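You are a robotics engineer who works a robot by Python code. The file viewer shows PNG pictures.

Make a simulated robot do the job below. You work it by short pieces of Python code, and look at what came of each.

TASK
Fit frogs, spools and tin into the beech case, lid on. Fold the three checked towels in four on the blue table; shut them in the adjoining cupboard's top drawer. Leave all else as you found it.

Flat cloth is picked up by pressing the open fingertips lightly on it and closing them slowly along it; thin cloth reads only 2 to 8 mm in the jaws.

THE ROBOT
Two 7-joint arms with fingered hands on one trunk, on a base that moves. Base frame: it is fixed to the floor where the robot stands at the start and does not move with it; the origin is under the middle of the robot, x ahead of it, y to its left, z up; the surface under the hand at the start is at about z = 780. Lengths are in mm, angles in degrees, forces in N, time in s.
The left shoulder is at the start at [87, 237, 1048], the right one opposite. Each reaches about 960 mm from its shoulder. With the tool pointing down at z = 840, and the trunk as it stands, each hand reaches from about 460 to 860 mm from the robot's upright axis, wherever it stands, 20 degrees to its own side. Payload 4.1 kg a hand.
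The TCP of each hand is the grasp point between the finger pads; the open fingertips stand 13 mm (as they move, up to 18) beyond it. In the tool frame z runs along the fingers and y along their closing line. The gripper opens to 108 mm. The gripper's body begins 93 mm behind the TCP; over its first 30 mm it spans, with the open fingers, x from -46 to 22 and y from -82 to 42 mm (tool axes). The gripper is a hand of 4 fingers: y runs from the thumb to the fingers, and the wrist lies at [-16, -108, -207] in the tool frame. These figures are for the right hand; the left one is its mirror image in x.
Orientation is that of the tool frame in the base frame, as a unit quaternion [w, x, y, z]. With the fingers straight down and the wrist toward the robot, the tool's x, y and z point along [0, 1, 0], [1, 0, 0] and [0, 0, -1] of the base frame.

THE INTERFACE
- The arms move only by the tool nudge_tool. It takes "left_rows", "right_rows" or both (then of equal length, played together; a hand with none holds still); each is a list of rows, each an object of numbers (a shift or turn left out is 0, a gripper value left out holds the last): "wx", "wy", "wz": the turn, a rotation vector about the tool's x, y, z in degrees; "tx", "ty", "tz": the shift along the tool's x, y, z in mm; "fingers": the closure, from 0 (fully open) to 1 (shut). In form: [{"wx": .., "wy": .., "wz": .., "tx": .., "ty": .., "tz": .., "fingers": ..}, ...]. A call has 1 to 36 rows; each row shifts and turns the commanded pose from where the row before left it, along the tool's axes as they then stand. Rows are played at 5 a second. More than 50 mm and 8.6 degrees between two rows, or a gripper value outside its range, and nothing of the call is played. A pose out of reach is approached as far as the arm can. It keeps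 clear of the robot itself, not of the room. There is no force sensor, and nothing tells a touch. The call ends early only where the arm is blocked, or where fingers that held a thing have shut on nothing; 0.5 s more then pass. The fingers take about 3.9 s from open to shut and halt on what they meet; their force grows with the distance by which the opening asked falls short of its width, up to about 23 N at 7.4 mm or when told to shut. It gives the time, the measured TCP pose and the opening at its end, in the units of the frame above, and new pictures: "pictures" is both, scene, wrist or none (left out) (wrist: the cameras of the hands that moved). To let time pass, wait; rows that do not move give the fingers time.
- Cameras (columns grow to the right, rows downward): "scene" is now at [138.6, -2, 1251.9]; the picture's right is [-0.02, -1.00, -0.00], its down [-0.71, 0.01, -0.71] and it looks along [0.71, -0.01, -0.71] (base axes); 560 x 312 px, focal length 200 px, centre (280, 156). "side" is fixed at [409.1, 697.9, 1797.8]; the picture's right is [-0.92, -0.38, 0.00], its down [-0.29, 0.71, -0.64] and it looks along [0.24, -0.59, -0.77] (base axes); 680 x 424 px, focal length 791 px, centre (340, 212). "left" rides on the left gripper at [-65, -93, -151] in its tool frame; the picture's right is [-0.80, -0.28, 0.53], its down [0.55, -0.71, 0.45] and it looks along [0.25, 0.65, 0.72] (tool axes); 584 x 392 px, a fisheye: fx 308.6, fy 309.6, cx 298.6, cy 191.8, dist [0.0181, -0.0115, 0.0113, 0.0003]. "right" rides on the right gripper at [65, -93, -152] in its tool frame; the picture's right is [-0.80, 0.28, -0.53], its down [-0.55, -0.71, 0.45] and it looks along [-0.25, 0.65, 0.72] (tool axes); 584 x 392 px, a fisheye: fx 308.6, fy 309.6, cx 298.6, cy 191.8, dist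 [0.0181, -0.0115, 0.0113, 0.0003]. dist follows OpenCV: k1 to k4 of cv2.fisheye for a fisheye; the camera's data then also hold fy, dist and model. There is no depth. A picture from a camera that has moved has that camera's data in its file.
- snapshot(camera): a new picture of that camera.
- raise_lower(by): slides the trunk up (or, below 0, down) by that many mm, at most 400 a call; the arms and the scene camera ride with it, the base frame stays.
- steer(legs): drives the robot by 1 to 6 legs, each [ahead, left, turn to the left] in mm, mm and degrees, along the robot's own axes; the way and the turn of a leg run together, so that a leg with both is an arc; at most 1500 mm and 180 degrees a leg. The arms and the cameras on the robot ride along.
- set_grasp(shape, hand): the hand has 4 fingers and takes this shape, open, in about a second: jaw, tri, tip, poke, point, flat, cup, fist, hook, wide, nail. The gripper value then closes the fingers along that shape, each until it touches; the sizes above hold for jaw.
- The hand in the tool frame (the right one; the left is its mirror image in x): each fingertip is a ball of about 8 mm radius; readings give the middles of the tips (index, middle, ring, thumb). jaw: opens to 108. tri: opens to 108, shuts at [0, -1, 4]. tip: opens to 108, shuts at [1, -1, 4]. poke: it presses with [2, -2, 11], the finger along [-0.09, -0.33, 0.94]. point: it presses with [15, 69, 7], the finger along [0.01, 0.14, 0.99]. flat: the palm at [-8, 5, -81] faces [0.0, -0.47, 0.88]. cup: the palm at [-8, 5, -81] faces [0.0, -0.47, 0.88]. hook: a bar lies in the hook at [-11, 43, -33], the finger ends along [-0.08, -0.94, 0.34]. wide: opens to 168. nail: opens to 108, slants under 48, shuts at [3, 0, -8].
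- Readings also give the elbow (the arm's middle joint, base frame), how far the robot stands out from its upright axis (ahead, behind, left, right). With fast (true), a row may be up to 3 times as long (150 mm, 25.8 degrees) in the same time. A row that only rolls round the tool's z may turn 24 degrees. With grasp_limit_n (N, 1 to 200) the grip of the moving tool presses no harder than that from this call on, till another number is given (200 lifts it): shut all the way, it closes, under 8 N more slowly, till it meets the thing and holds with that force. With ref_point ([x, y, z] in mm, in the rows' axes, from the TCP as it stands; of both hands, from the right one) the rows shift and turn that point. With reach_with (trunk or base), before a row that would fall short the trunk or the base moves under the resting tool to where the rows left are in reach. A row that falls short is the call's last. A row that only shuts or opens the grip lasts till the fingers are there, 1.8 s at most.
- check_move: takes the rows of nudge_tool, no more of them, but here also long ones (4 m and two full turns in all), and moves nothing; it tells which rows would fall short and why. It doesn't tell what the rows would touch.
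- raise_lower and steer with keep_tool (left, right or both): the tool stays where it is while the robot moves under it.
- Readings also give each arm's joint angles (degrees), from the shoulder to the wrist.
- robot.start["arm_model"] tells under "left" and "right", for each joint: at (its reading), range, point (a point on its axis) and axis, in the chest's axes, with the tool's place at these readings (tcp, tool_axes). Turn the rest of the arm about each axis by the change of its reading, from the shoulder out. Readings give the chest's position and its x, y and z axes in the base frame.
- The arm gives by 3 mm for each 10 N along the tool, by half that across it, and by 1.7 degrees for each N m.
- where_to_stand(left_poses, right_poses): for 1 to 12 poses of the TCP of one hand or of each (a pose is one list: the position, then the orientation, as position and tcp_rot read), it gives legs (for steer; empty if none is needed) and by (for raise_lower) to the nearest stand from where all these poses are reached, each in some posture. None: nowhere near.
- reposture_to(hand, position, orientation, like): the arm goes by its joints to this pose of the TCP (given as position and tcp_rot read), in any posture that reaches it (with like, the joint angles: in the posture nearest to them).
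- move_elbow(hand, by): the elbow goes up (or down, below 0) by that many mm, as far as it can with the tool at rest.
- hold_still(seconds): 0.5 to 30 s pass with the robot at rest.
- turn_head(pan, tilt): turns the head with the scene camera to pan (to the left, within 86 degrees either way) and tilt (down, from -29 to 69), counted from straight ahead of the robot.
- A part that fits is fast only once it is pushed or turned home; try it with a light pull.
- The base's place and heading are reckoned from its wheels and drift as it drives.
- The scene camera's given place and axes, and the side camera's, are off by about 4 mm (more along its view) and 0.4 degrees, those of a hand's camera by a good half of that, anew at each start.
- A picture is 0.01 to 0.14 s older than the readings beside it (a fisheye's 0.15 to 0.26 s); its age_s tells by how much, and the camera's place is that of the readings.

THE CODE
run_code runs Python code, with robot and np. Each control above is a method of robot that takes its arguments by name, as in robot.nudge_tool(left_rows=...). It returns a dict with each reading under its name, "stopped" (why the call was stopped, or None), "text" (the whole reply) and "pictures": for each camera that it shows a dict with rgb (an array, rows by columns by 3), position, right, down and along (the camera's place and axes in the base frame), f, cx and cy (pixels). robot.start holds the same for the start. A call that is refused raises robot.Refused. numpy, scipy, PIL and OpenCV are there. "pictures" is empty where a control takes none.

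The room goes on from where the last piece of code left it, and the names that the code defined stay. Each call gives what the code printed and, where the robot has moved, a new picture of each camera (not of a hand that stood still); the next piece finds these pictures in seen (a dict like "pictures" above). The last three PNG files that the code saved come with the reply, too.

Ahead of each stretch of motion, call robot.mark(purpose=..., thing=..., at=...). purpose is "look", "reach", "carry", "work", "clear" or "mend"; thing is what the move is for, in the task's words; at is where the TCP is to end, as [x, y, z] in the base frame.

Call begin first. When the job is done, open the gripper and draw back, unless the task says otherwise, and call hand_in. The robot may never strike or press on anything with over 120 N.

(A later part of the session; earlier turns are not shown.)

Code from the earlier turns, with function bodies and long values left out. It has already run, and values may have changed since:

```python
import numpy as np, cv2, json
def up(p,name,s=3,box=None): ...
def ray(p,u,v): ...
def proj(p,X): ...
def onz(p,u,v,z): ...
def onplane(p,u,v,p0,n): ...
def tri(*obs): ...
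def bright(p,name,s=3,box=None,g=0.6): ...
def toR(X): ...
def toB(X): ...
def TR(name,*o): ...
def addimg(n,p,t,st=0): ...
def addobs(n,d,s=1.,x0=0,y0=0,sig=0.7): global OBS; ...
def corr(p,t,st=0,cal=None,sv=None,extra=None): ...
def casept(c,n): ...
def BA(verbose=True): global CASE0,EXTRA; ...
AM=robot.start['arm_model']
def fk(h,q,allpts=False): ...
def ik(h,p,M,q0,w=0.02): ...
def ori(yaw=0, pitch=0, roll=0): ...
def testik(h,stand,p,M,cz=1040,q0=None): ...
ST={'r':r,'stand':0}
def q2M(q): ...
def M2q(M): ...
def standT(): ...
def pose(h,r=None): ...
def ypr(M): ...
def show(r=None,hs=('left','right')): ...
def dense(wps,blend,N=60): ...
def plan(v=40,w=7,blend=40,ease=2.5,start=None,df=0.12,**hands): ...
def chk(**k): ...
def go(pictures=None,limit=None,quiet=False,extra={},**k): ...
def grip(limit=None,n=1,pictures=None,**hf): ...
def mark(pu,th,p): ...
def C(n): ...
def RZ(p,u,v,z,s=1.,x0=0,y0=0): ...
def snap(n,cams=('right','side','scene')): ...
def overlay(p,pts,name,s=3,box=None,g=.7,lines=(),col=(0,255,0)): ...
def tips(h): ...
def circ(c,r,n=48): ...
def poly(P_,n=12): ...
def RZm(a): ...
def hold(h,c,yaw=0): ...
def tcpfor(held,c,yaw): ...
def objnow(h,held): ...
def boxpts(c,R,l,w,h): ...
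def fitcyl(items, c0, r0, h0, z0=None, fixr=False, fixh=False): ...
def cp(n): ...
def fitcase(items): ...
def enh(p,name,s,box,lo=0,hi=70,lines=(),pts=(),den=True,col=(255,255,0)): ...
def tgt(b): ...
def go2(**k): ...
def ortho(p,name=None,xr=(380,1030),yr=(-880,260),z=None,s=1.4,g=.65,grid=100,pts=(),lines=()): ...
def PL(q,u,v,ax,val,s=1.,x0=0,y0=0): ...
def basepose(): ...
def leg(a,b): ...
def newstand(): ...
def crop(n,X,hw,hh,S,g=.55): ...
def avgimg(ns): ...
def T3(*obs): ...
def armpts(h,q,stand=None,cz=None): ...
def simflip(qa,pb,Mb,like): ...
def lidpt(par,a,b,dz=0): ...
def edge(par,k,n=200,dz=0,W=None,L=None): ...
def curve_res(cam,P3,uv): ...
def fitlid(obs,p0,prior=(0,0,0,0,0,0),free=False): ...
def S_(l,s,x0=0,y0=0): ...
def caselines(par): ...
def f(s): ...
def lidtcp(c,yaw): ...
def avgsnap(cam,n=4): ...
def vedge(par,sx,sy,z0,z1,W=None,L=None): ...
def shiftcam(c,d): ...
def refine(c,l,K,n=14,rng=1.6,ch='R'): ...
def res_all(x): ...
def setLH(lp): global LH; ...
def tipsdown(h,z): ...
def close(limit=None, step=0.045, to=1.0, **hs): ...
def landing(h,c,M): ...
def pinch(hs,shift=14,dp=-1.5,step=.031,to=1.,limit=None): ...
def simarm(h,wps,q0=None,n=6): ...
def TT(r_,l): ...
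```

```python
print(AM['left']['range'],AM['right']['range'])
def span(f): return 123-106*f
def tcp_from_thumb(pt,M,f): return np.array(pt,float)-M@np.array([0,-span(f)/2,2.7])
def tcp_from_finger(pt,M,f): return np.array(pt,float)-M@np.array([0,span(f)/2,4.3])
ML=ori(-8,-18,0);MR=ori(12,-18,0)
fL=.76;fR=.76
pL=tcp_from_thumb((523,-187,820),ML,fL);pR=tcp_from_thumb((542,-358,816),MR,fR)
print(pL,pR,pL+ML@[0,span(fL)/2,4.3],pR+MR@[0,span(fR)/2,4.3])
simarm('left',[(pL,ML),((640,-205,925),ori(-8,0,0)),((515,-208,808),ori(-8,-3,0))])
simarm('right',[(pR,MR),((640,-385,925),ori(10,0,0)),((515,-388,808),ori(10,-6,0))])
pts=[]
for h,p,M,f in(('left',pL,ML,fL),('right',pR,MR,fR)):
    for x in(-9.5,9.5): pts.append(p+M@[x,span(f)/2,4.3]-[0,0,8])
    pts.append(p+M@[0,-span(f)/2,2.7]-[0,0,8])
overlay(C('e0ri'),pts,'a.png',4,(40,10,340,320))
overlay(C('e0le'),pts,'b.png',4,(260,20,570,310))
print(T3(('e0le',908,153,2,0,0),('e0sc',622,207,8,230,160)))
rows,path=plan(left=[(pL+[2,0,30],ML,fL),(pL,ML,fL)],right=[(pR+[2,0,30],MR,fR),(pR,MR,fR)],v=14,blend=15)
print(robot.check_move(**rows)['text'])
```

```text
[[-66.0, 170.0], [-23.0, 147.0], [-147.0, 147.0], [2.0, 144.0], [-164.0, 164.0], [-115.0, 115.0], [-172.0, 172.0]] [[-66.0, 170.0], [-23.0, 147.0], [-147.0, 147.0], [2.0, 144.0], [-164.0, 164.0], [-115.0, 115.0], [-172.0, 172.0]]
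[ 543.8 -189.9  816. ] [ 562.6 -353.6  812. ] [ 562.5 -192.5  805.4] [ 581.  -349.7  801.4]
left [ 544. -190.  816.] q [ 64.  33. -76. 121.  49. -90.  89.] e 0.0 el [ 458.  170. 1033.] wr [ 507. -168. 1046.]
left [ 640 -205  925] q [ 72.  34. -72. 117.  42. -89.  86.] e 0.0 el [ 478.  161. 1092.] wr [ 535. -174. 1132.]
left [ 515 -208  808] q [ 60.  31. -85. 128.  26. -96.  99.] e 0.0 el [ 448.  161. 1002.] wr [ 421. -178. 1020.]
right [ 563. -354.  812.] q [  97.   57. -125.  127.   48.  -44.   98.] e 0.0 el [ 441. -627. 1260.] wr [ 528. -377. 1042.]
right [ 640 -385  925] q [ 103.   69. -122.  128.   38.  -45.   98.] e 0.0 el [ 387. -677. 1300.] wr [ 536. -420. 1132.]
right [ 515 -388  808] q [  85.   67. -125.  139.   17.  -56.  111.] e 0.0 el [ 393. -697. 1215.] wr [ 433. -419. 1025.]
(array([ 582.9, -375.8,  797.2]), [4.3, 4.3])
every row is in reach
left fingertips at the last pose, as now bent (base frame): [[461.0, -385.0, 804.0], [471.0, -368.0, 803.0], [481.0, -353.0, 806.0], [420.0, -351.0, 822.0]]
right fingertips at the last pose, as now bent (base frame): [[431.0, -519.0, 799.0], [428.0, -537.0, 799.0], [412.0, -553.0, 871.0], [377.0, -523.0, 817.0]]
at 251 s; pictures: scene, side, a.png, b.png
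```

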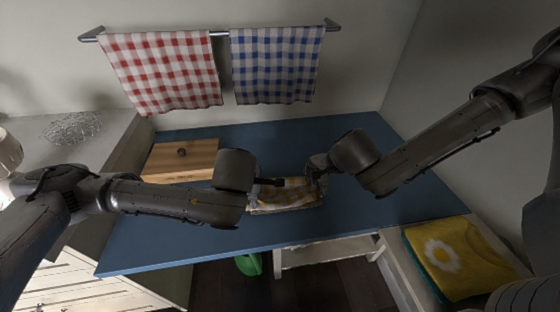

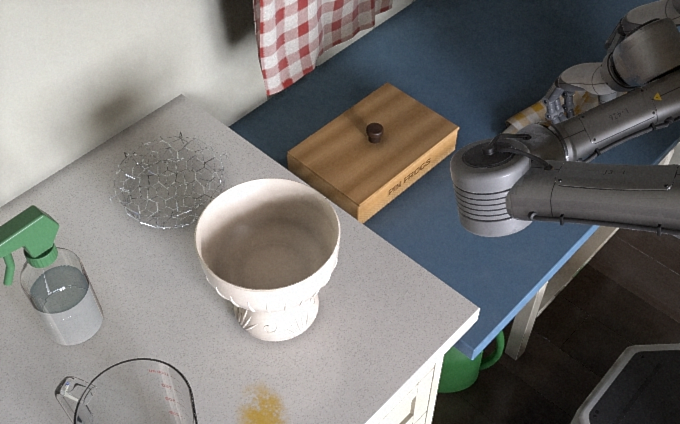

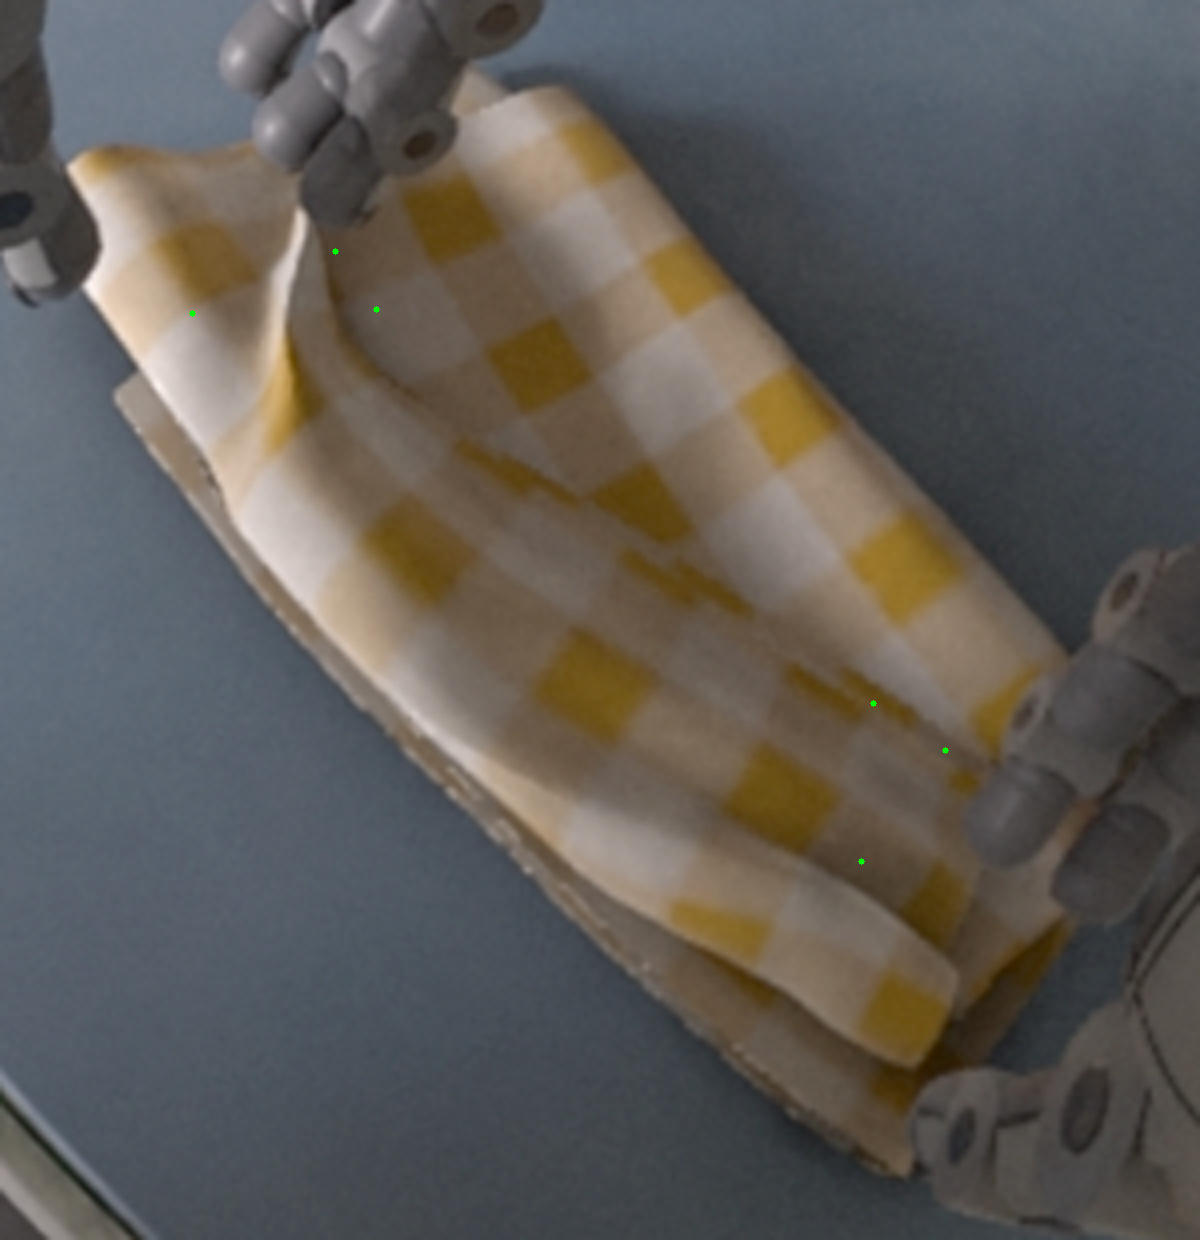

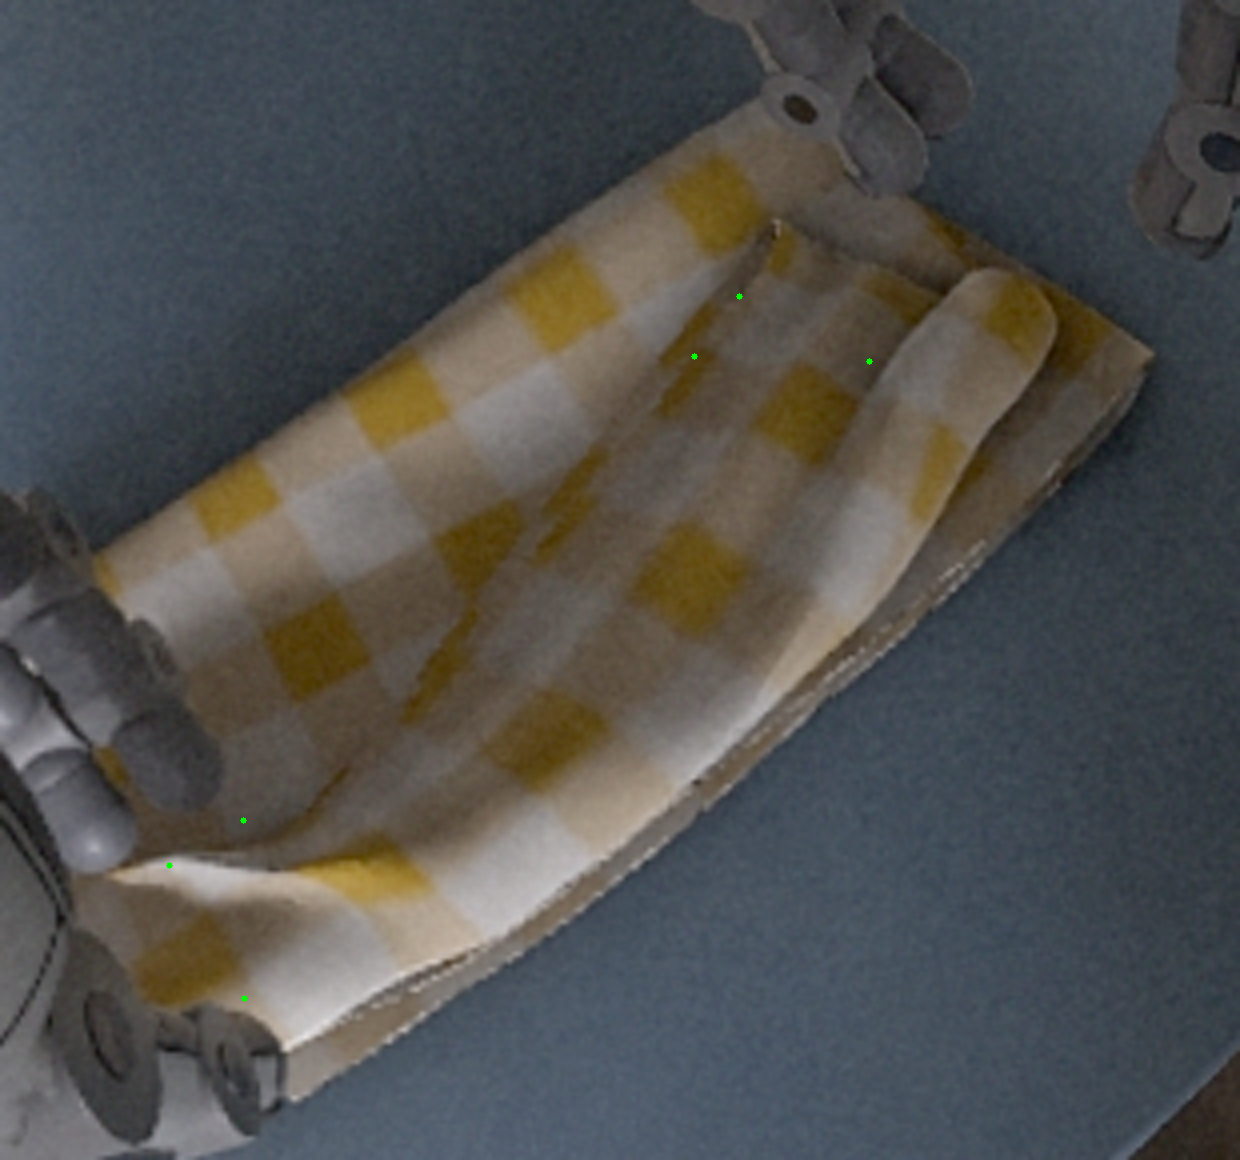

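```python
fL=.73;fR=.69
pL=tcp_from_thumb((523,-188,820),ML,fL);pR=tcp_from_thumb((545,-362,816),MR,fR)
mark('mend','yellow checked towel: rolled hem',pR)
go2(left=[(pL+[2,0,22],ML,fL)],right=[(pR+[2,0,22],MR,fR)],v=16,w=5)
snap('e1',cams=('scene','side','left','right'))
pts=[]
for h,p,M,f in(('left',pL,ML,fL),('right',pR,MR,fR)):
    for x in(-9.5,9.5): pts.append(p+M@[x,span(f)/2,4.3]-[0,0,8])
    pts.append(p+M@[0,-span(f)/2,2.7]-[0,0,8])
overlay(C('e1ri'),pts,'a.png',4,(40,10,340,320))
overlay(C('e1le'),pts,'b.png',4,(260,20,570,310))
```

```text
left [ 547.9 -190.4  838. ] ypr [ -8.  -17.8   0.2] w 30.7 q [ 66.   34.1 -74.3 122.6  52.  -92.   89.9] elb [ 463.   172.2 1049. ]
right [ 570.9 -355.7  832.1] ypr [ 12.2 -18.1   0. ] w 34.6 q [  99.8   58.5 -124.8  128.5   51.5  -44.7   95. ] elb [ 434.5 -629.  1276. ]
t 253.0 stopped None chest [  37.8 -192.1 1150.4]
at 253 s; pictures: scene, right, left, side, a.png, b.png
```

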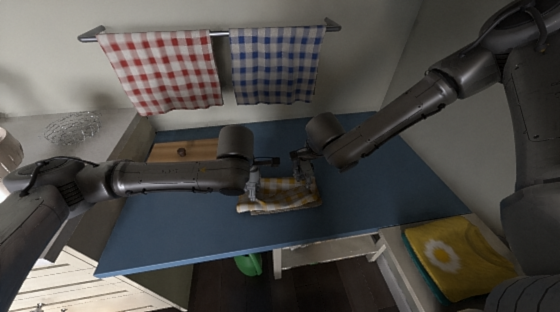

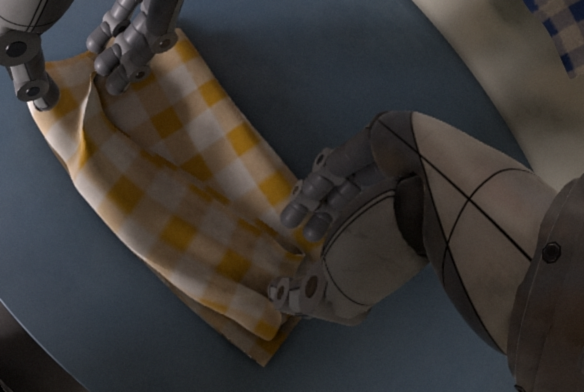

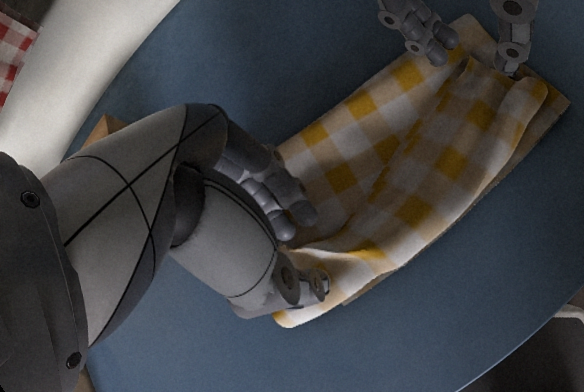

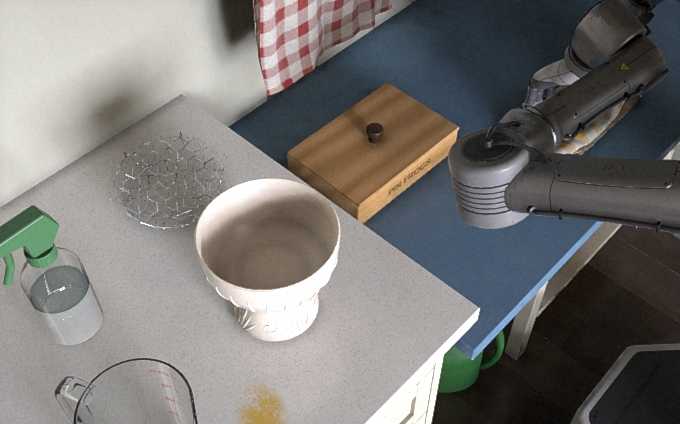

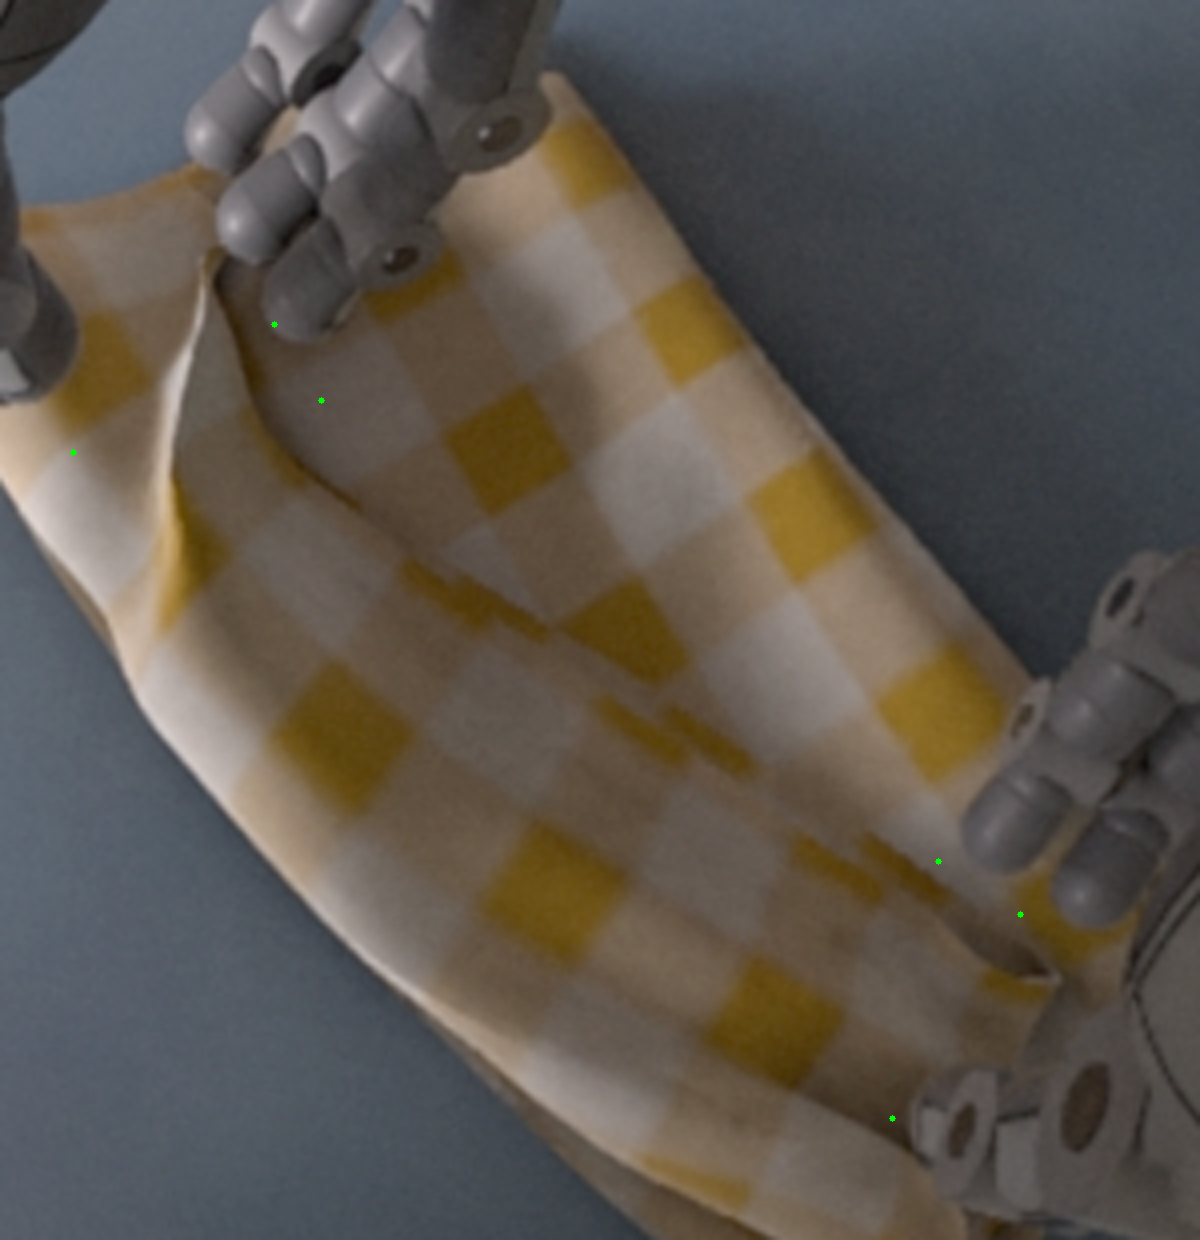

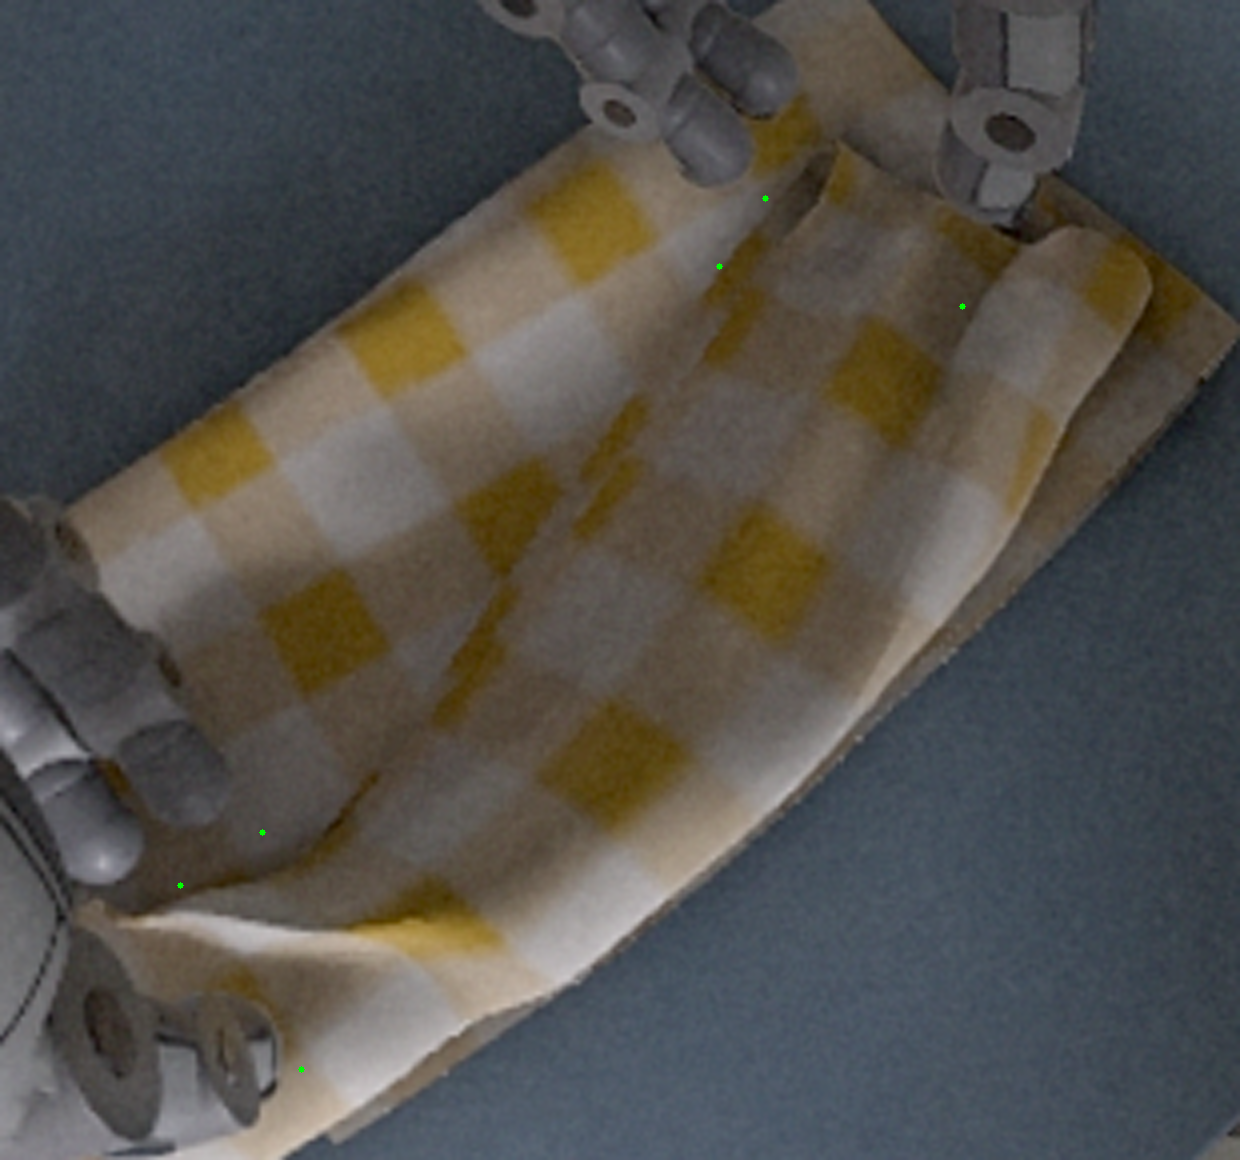

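```python
print('Rcorner',T3(('e1ri',1055,975,4,40,10),('e1le',840,143,4,260,20),('e0le',778,222,4,260,20)))
print('Lapex',T3(('e1ri',212,250,4,40,10),('e0ri',300,208,4,40,10),('e1le',125,922,4,260,20)))
print('yellow sq R',T3(('e1ri',775,1020,4,40,10),('e0ri',780,795,4,40,10),('e1le',885,378,4,260,20),('e0le',808,412,4,260,20)))
print('edge lower R',T3(('e1ri',868,833,4,40,10),('e0ri',845,668,4,40,10),('e1le',708,298,4,260,20),('e0le',662,358,4,260,20)))
print('roll R',T3(('e0ri',905,1020,4,40,10),('e1le',1118,280,4,260,20),('e0le',1020,308,4,260,20)))
print('ysq L',T3(('e1ri',95,372,4,40,10),('e0ri',205,258,4,40,10),('e0le',188,958,4,260,20)))
print('upper sq',T3(('e1ri',942,712,4,40,10),('e0ri',905,568,4,40,10),('e1le',592,222,4,260,20),('e0le',562,298,4,260,20)))
print('upper sq L',T3(('e1ri',507,450,4,40,10),('e0ri',538,365,4,40,10),('e1le',323,630,4,260,20),('e0le',316,647,4,260,20)))
```

```text
Rcorner (array([ 581.6, -370.3,  810.2]), [2.3, 1.4, 2.1])
Lapex (array([ 563.4, -172.6,  806.3]), [3.0, 2.9, 2.8])
yellow sq R (array([ 543.2, -338.6,  808.7]), [2.5, 2.5, 2.8, 1.9])
edge lower R (array([ 579.7, -330.9,  800.3]), [2.7, 2.9, 2.5, 1.7])
roll R (array([ 524.2, -383.2,  814.9]), [3.6, 2.7, 1.4])
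ysq L (array([ 532.1, -182.9,  819.3]), [1.3, 2.5, 1.4])
upper sq (array([ 603.4, -325.1,  807.7]), [2.4, 2.5, 2.6, 1.3])
upper sq L (array([ 583.8, -235. ,  795.7]), [1.2, 2.6, 2.9, 0.6])
at 253 s; pictures: none, as the robot has not moved
```

```python
fL=.70;fR=.69
pL=tcp_from_thumb((527,-185,820),ML,fL);pR=tcp_from_thumb((550,-366,817),MR,fR)
go2(left=[(pL+[1,0,10],ML,fL),(pL,ML,fL)],right=[(pR+[1,0,10],MR,fR),(pR,MR,fR)],v=8,blend=6,ease=1.5)
pL2=tcp_from_thumb((529,-185,816),ML,1);pR2=tcp_from_thumb((552,-366,811),MR,1)
go2(left=[(pL2,ML,1)],right=[(pR2,MR,1)],v=8,df=.032,ease=0)
r=ST['r'];print(r['left_fingertips'],r['right_fingertips'])
snap('e2',cams=('scene','left','right'))
bright(C('e2ri'),'a.png',4,(20,10,340,340))
bright(C('e2le'),'b.png',4,(260,20,580,340))
```

```text
left [ 550.9 -189.2  815.1] ypr [ -7.7 -18.   -0.3] w 32.6 q [ 63.9  33.8 -75.7 120.8  49.3 -90.   89.3] elb [ 456.9  174.2 1035. ]
right [ 574.3 -361.9  812. ] ypr [ 12.1 -18.    0.1] w 34.9 q [  96.7   58.1 -124.7  126.6   48.8  -44.2   95.3] elb [ 438.1 -633.  1259. ]
t 254.3 stopped None chest [  37.9 -192.2 1150.4]
left [ 537.6 -186.1  815.5] ypr [ -7.9 -18.    0. ] w 5.1 q [ 63.4  34.2 -76.1 123.2  48.8 -91.3  90.5] elb [ 454.6  177.6 1032. ]
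right [ 560.  -363.   811.6] ypr [ 12.1 -18.    0.1] w 0.0 q [  95.9   59.1 -124.5  129.    46.6  -45.7   96.8] elb [ 434.2 -639.8 1256. ]
t 256.8 stopped None chest [  37.7 -192.2 1150.4]
[[-7.8, 10.6, 4.5], [9.3, 4.0, 1.2], [28.0, 5.9, 1.6], [-4.0, 4.1, -2.0]] [[8.3, 4.7, 4.0], [-9.7, 5.4, 4.9], [-26.6, -7.9, -60.4], [0.8, -6.5, 4.5]]
at 257 s; pictures: scene, right, left, side, a.png, b.png
```

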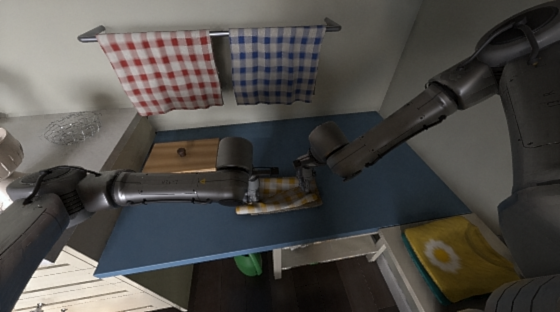

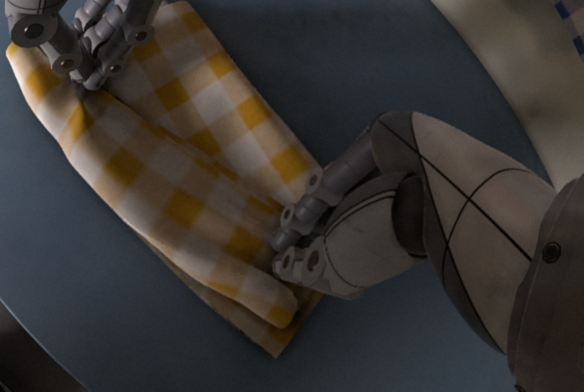

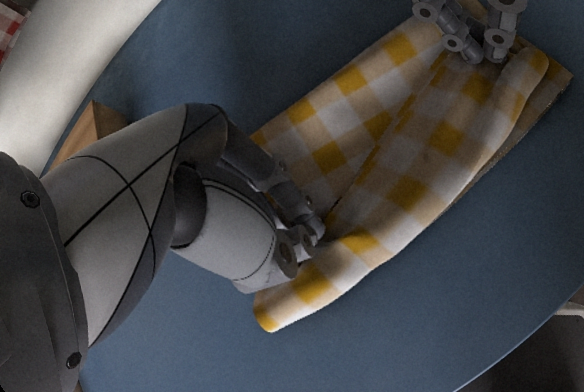

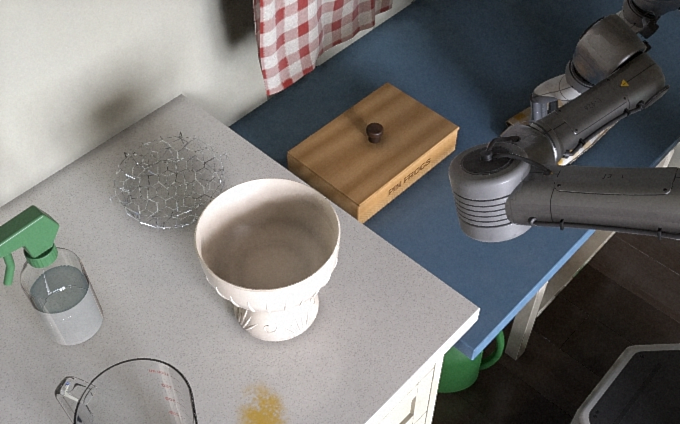

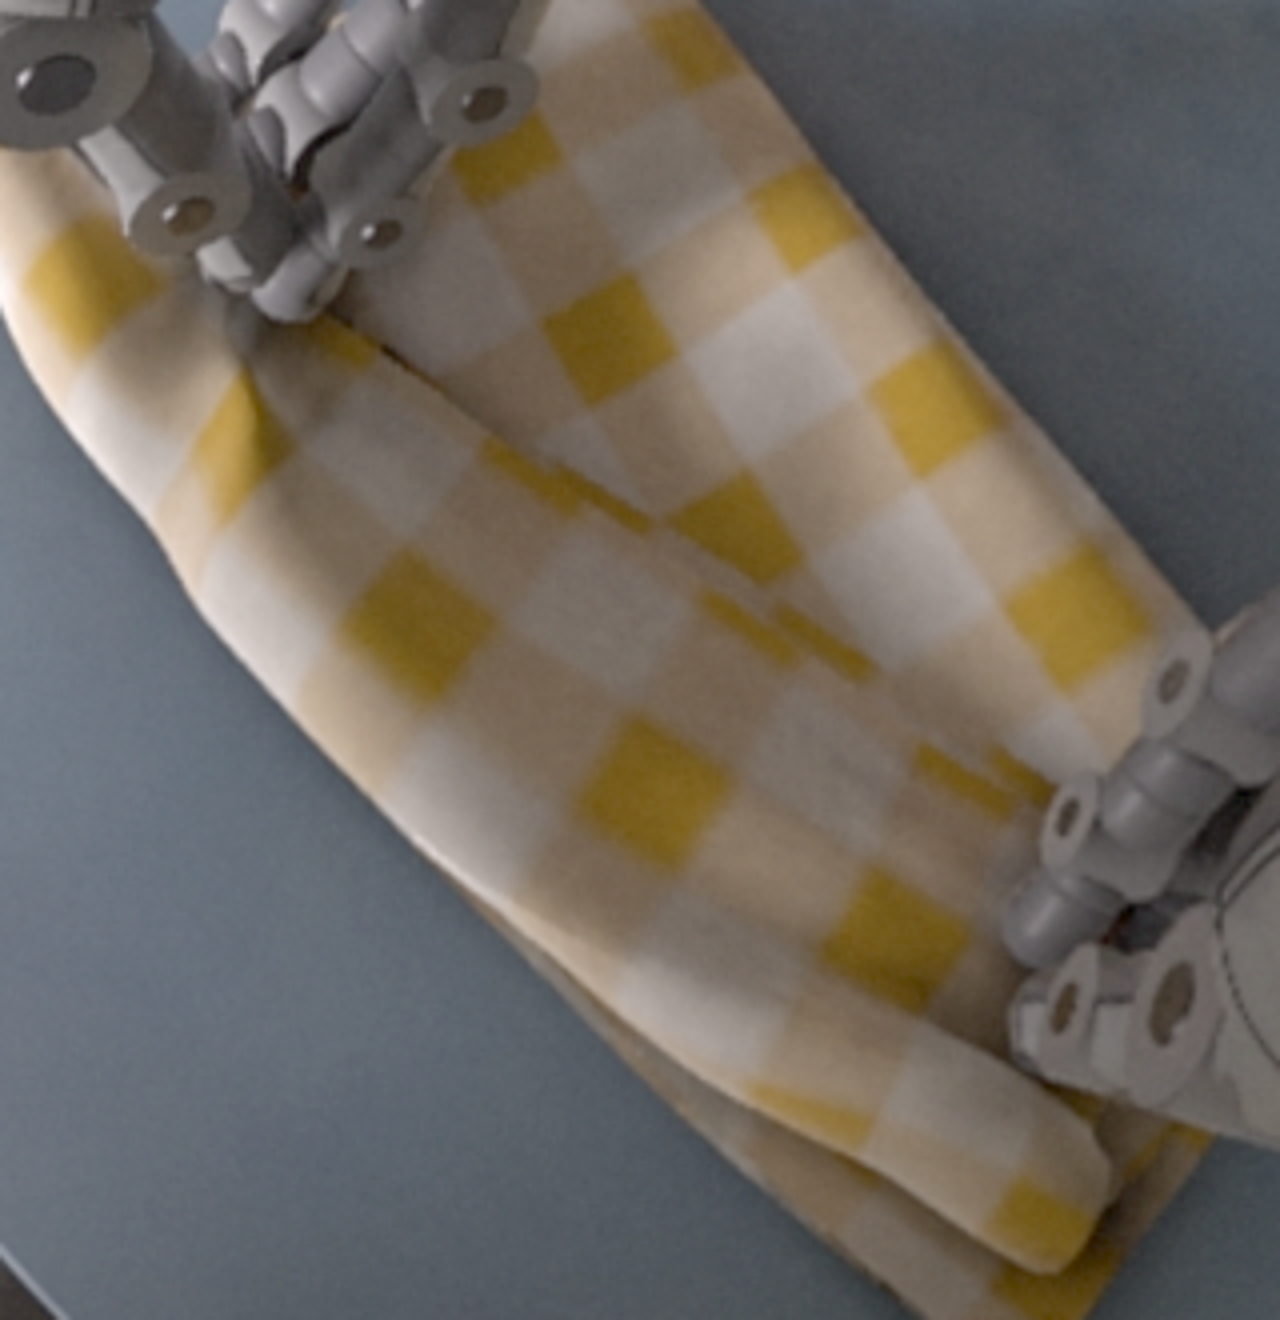

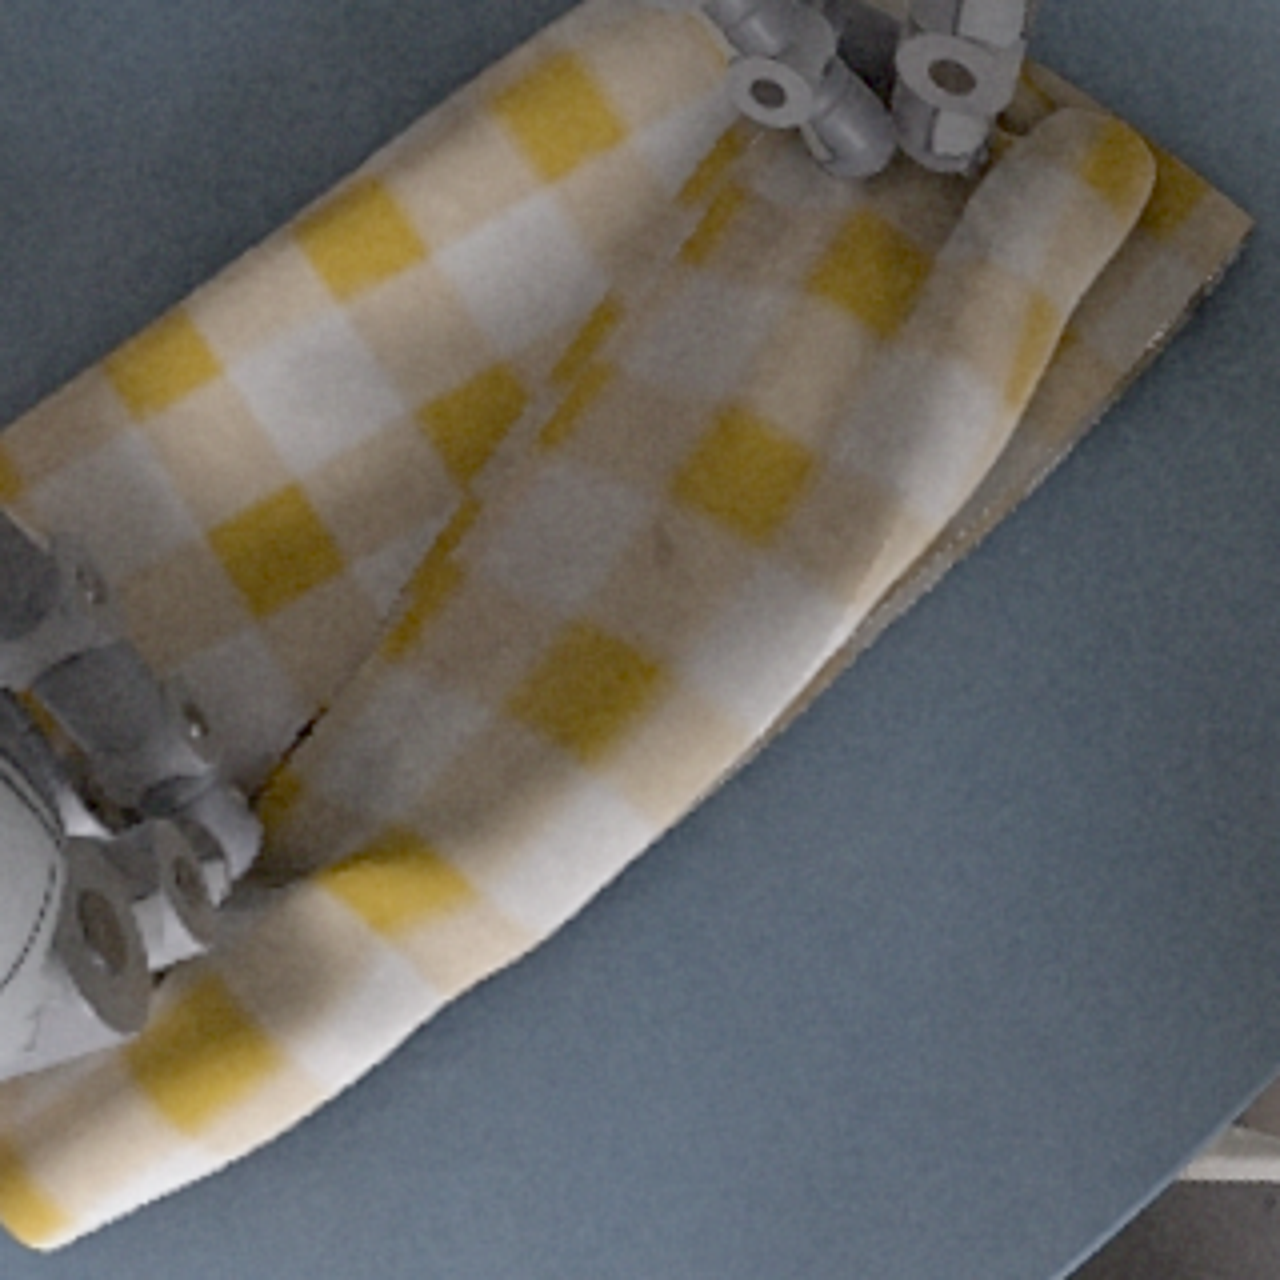

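```python
go2(left=[((540,-186,842),ori(-8,-10,0),1)],right=[((535,-368,838),ori(12,-5,0),.6)],v=10,w=4,df=.07,ease=1.5)
r=ST['r'];print(r['left_fingertips'],r['right_fingertips'])
snap('e3',cams=('scene','left','right'))
bright(C('e3ri'),'a.png',4,(20,10,340,340))
bright(C('e3le'),'b.png',4,(260,20,580,340))
bright(C('e3sc'),'c.png',8,(220,160,340,230))
```

```text
left [ 540.4 -185.6  842.4] ypr [-8.  -9.9 -0.1] w 2.2 q [ 64.7  35.6 -77.2 128.5  41.8 -93.4  94.3] elb [ 456.6  183.7 1042. ]
right [ 535.3 -368.4  838.1] ypr [12.1 -5.  -0. ] w 39.4 q [  90.4   66.8 -123.1  139.7   22.4  -56.   108.3] elb [ 401.  -685.2 1237. ]
t 258.9 stopped None chest [  37.4 -192.3 1149.1]
[[-9.0, 7.4, 4.7], [10.3, 6.8, 3.7], [27.8, 3.7, 1.2], [-2.2, -6.2, 1.5]] [[8.9, 27.6, 4.1], [-9.3, 27.7, 4.2], [-26.6, -7.9, -60.4], [-1.7, -28.3, 2.5]]
at 259 s; pictures: scene, right, left, side, a.png, b.png, c.png
```

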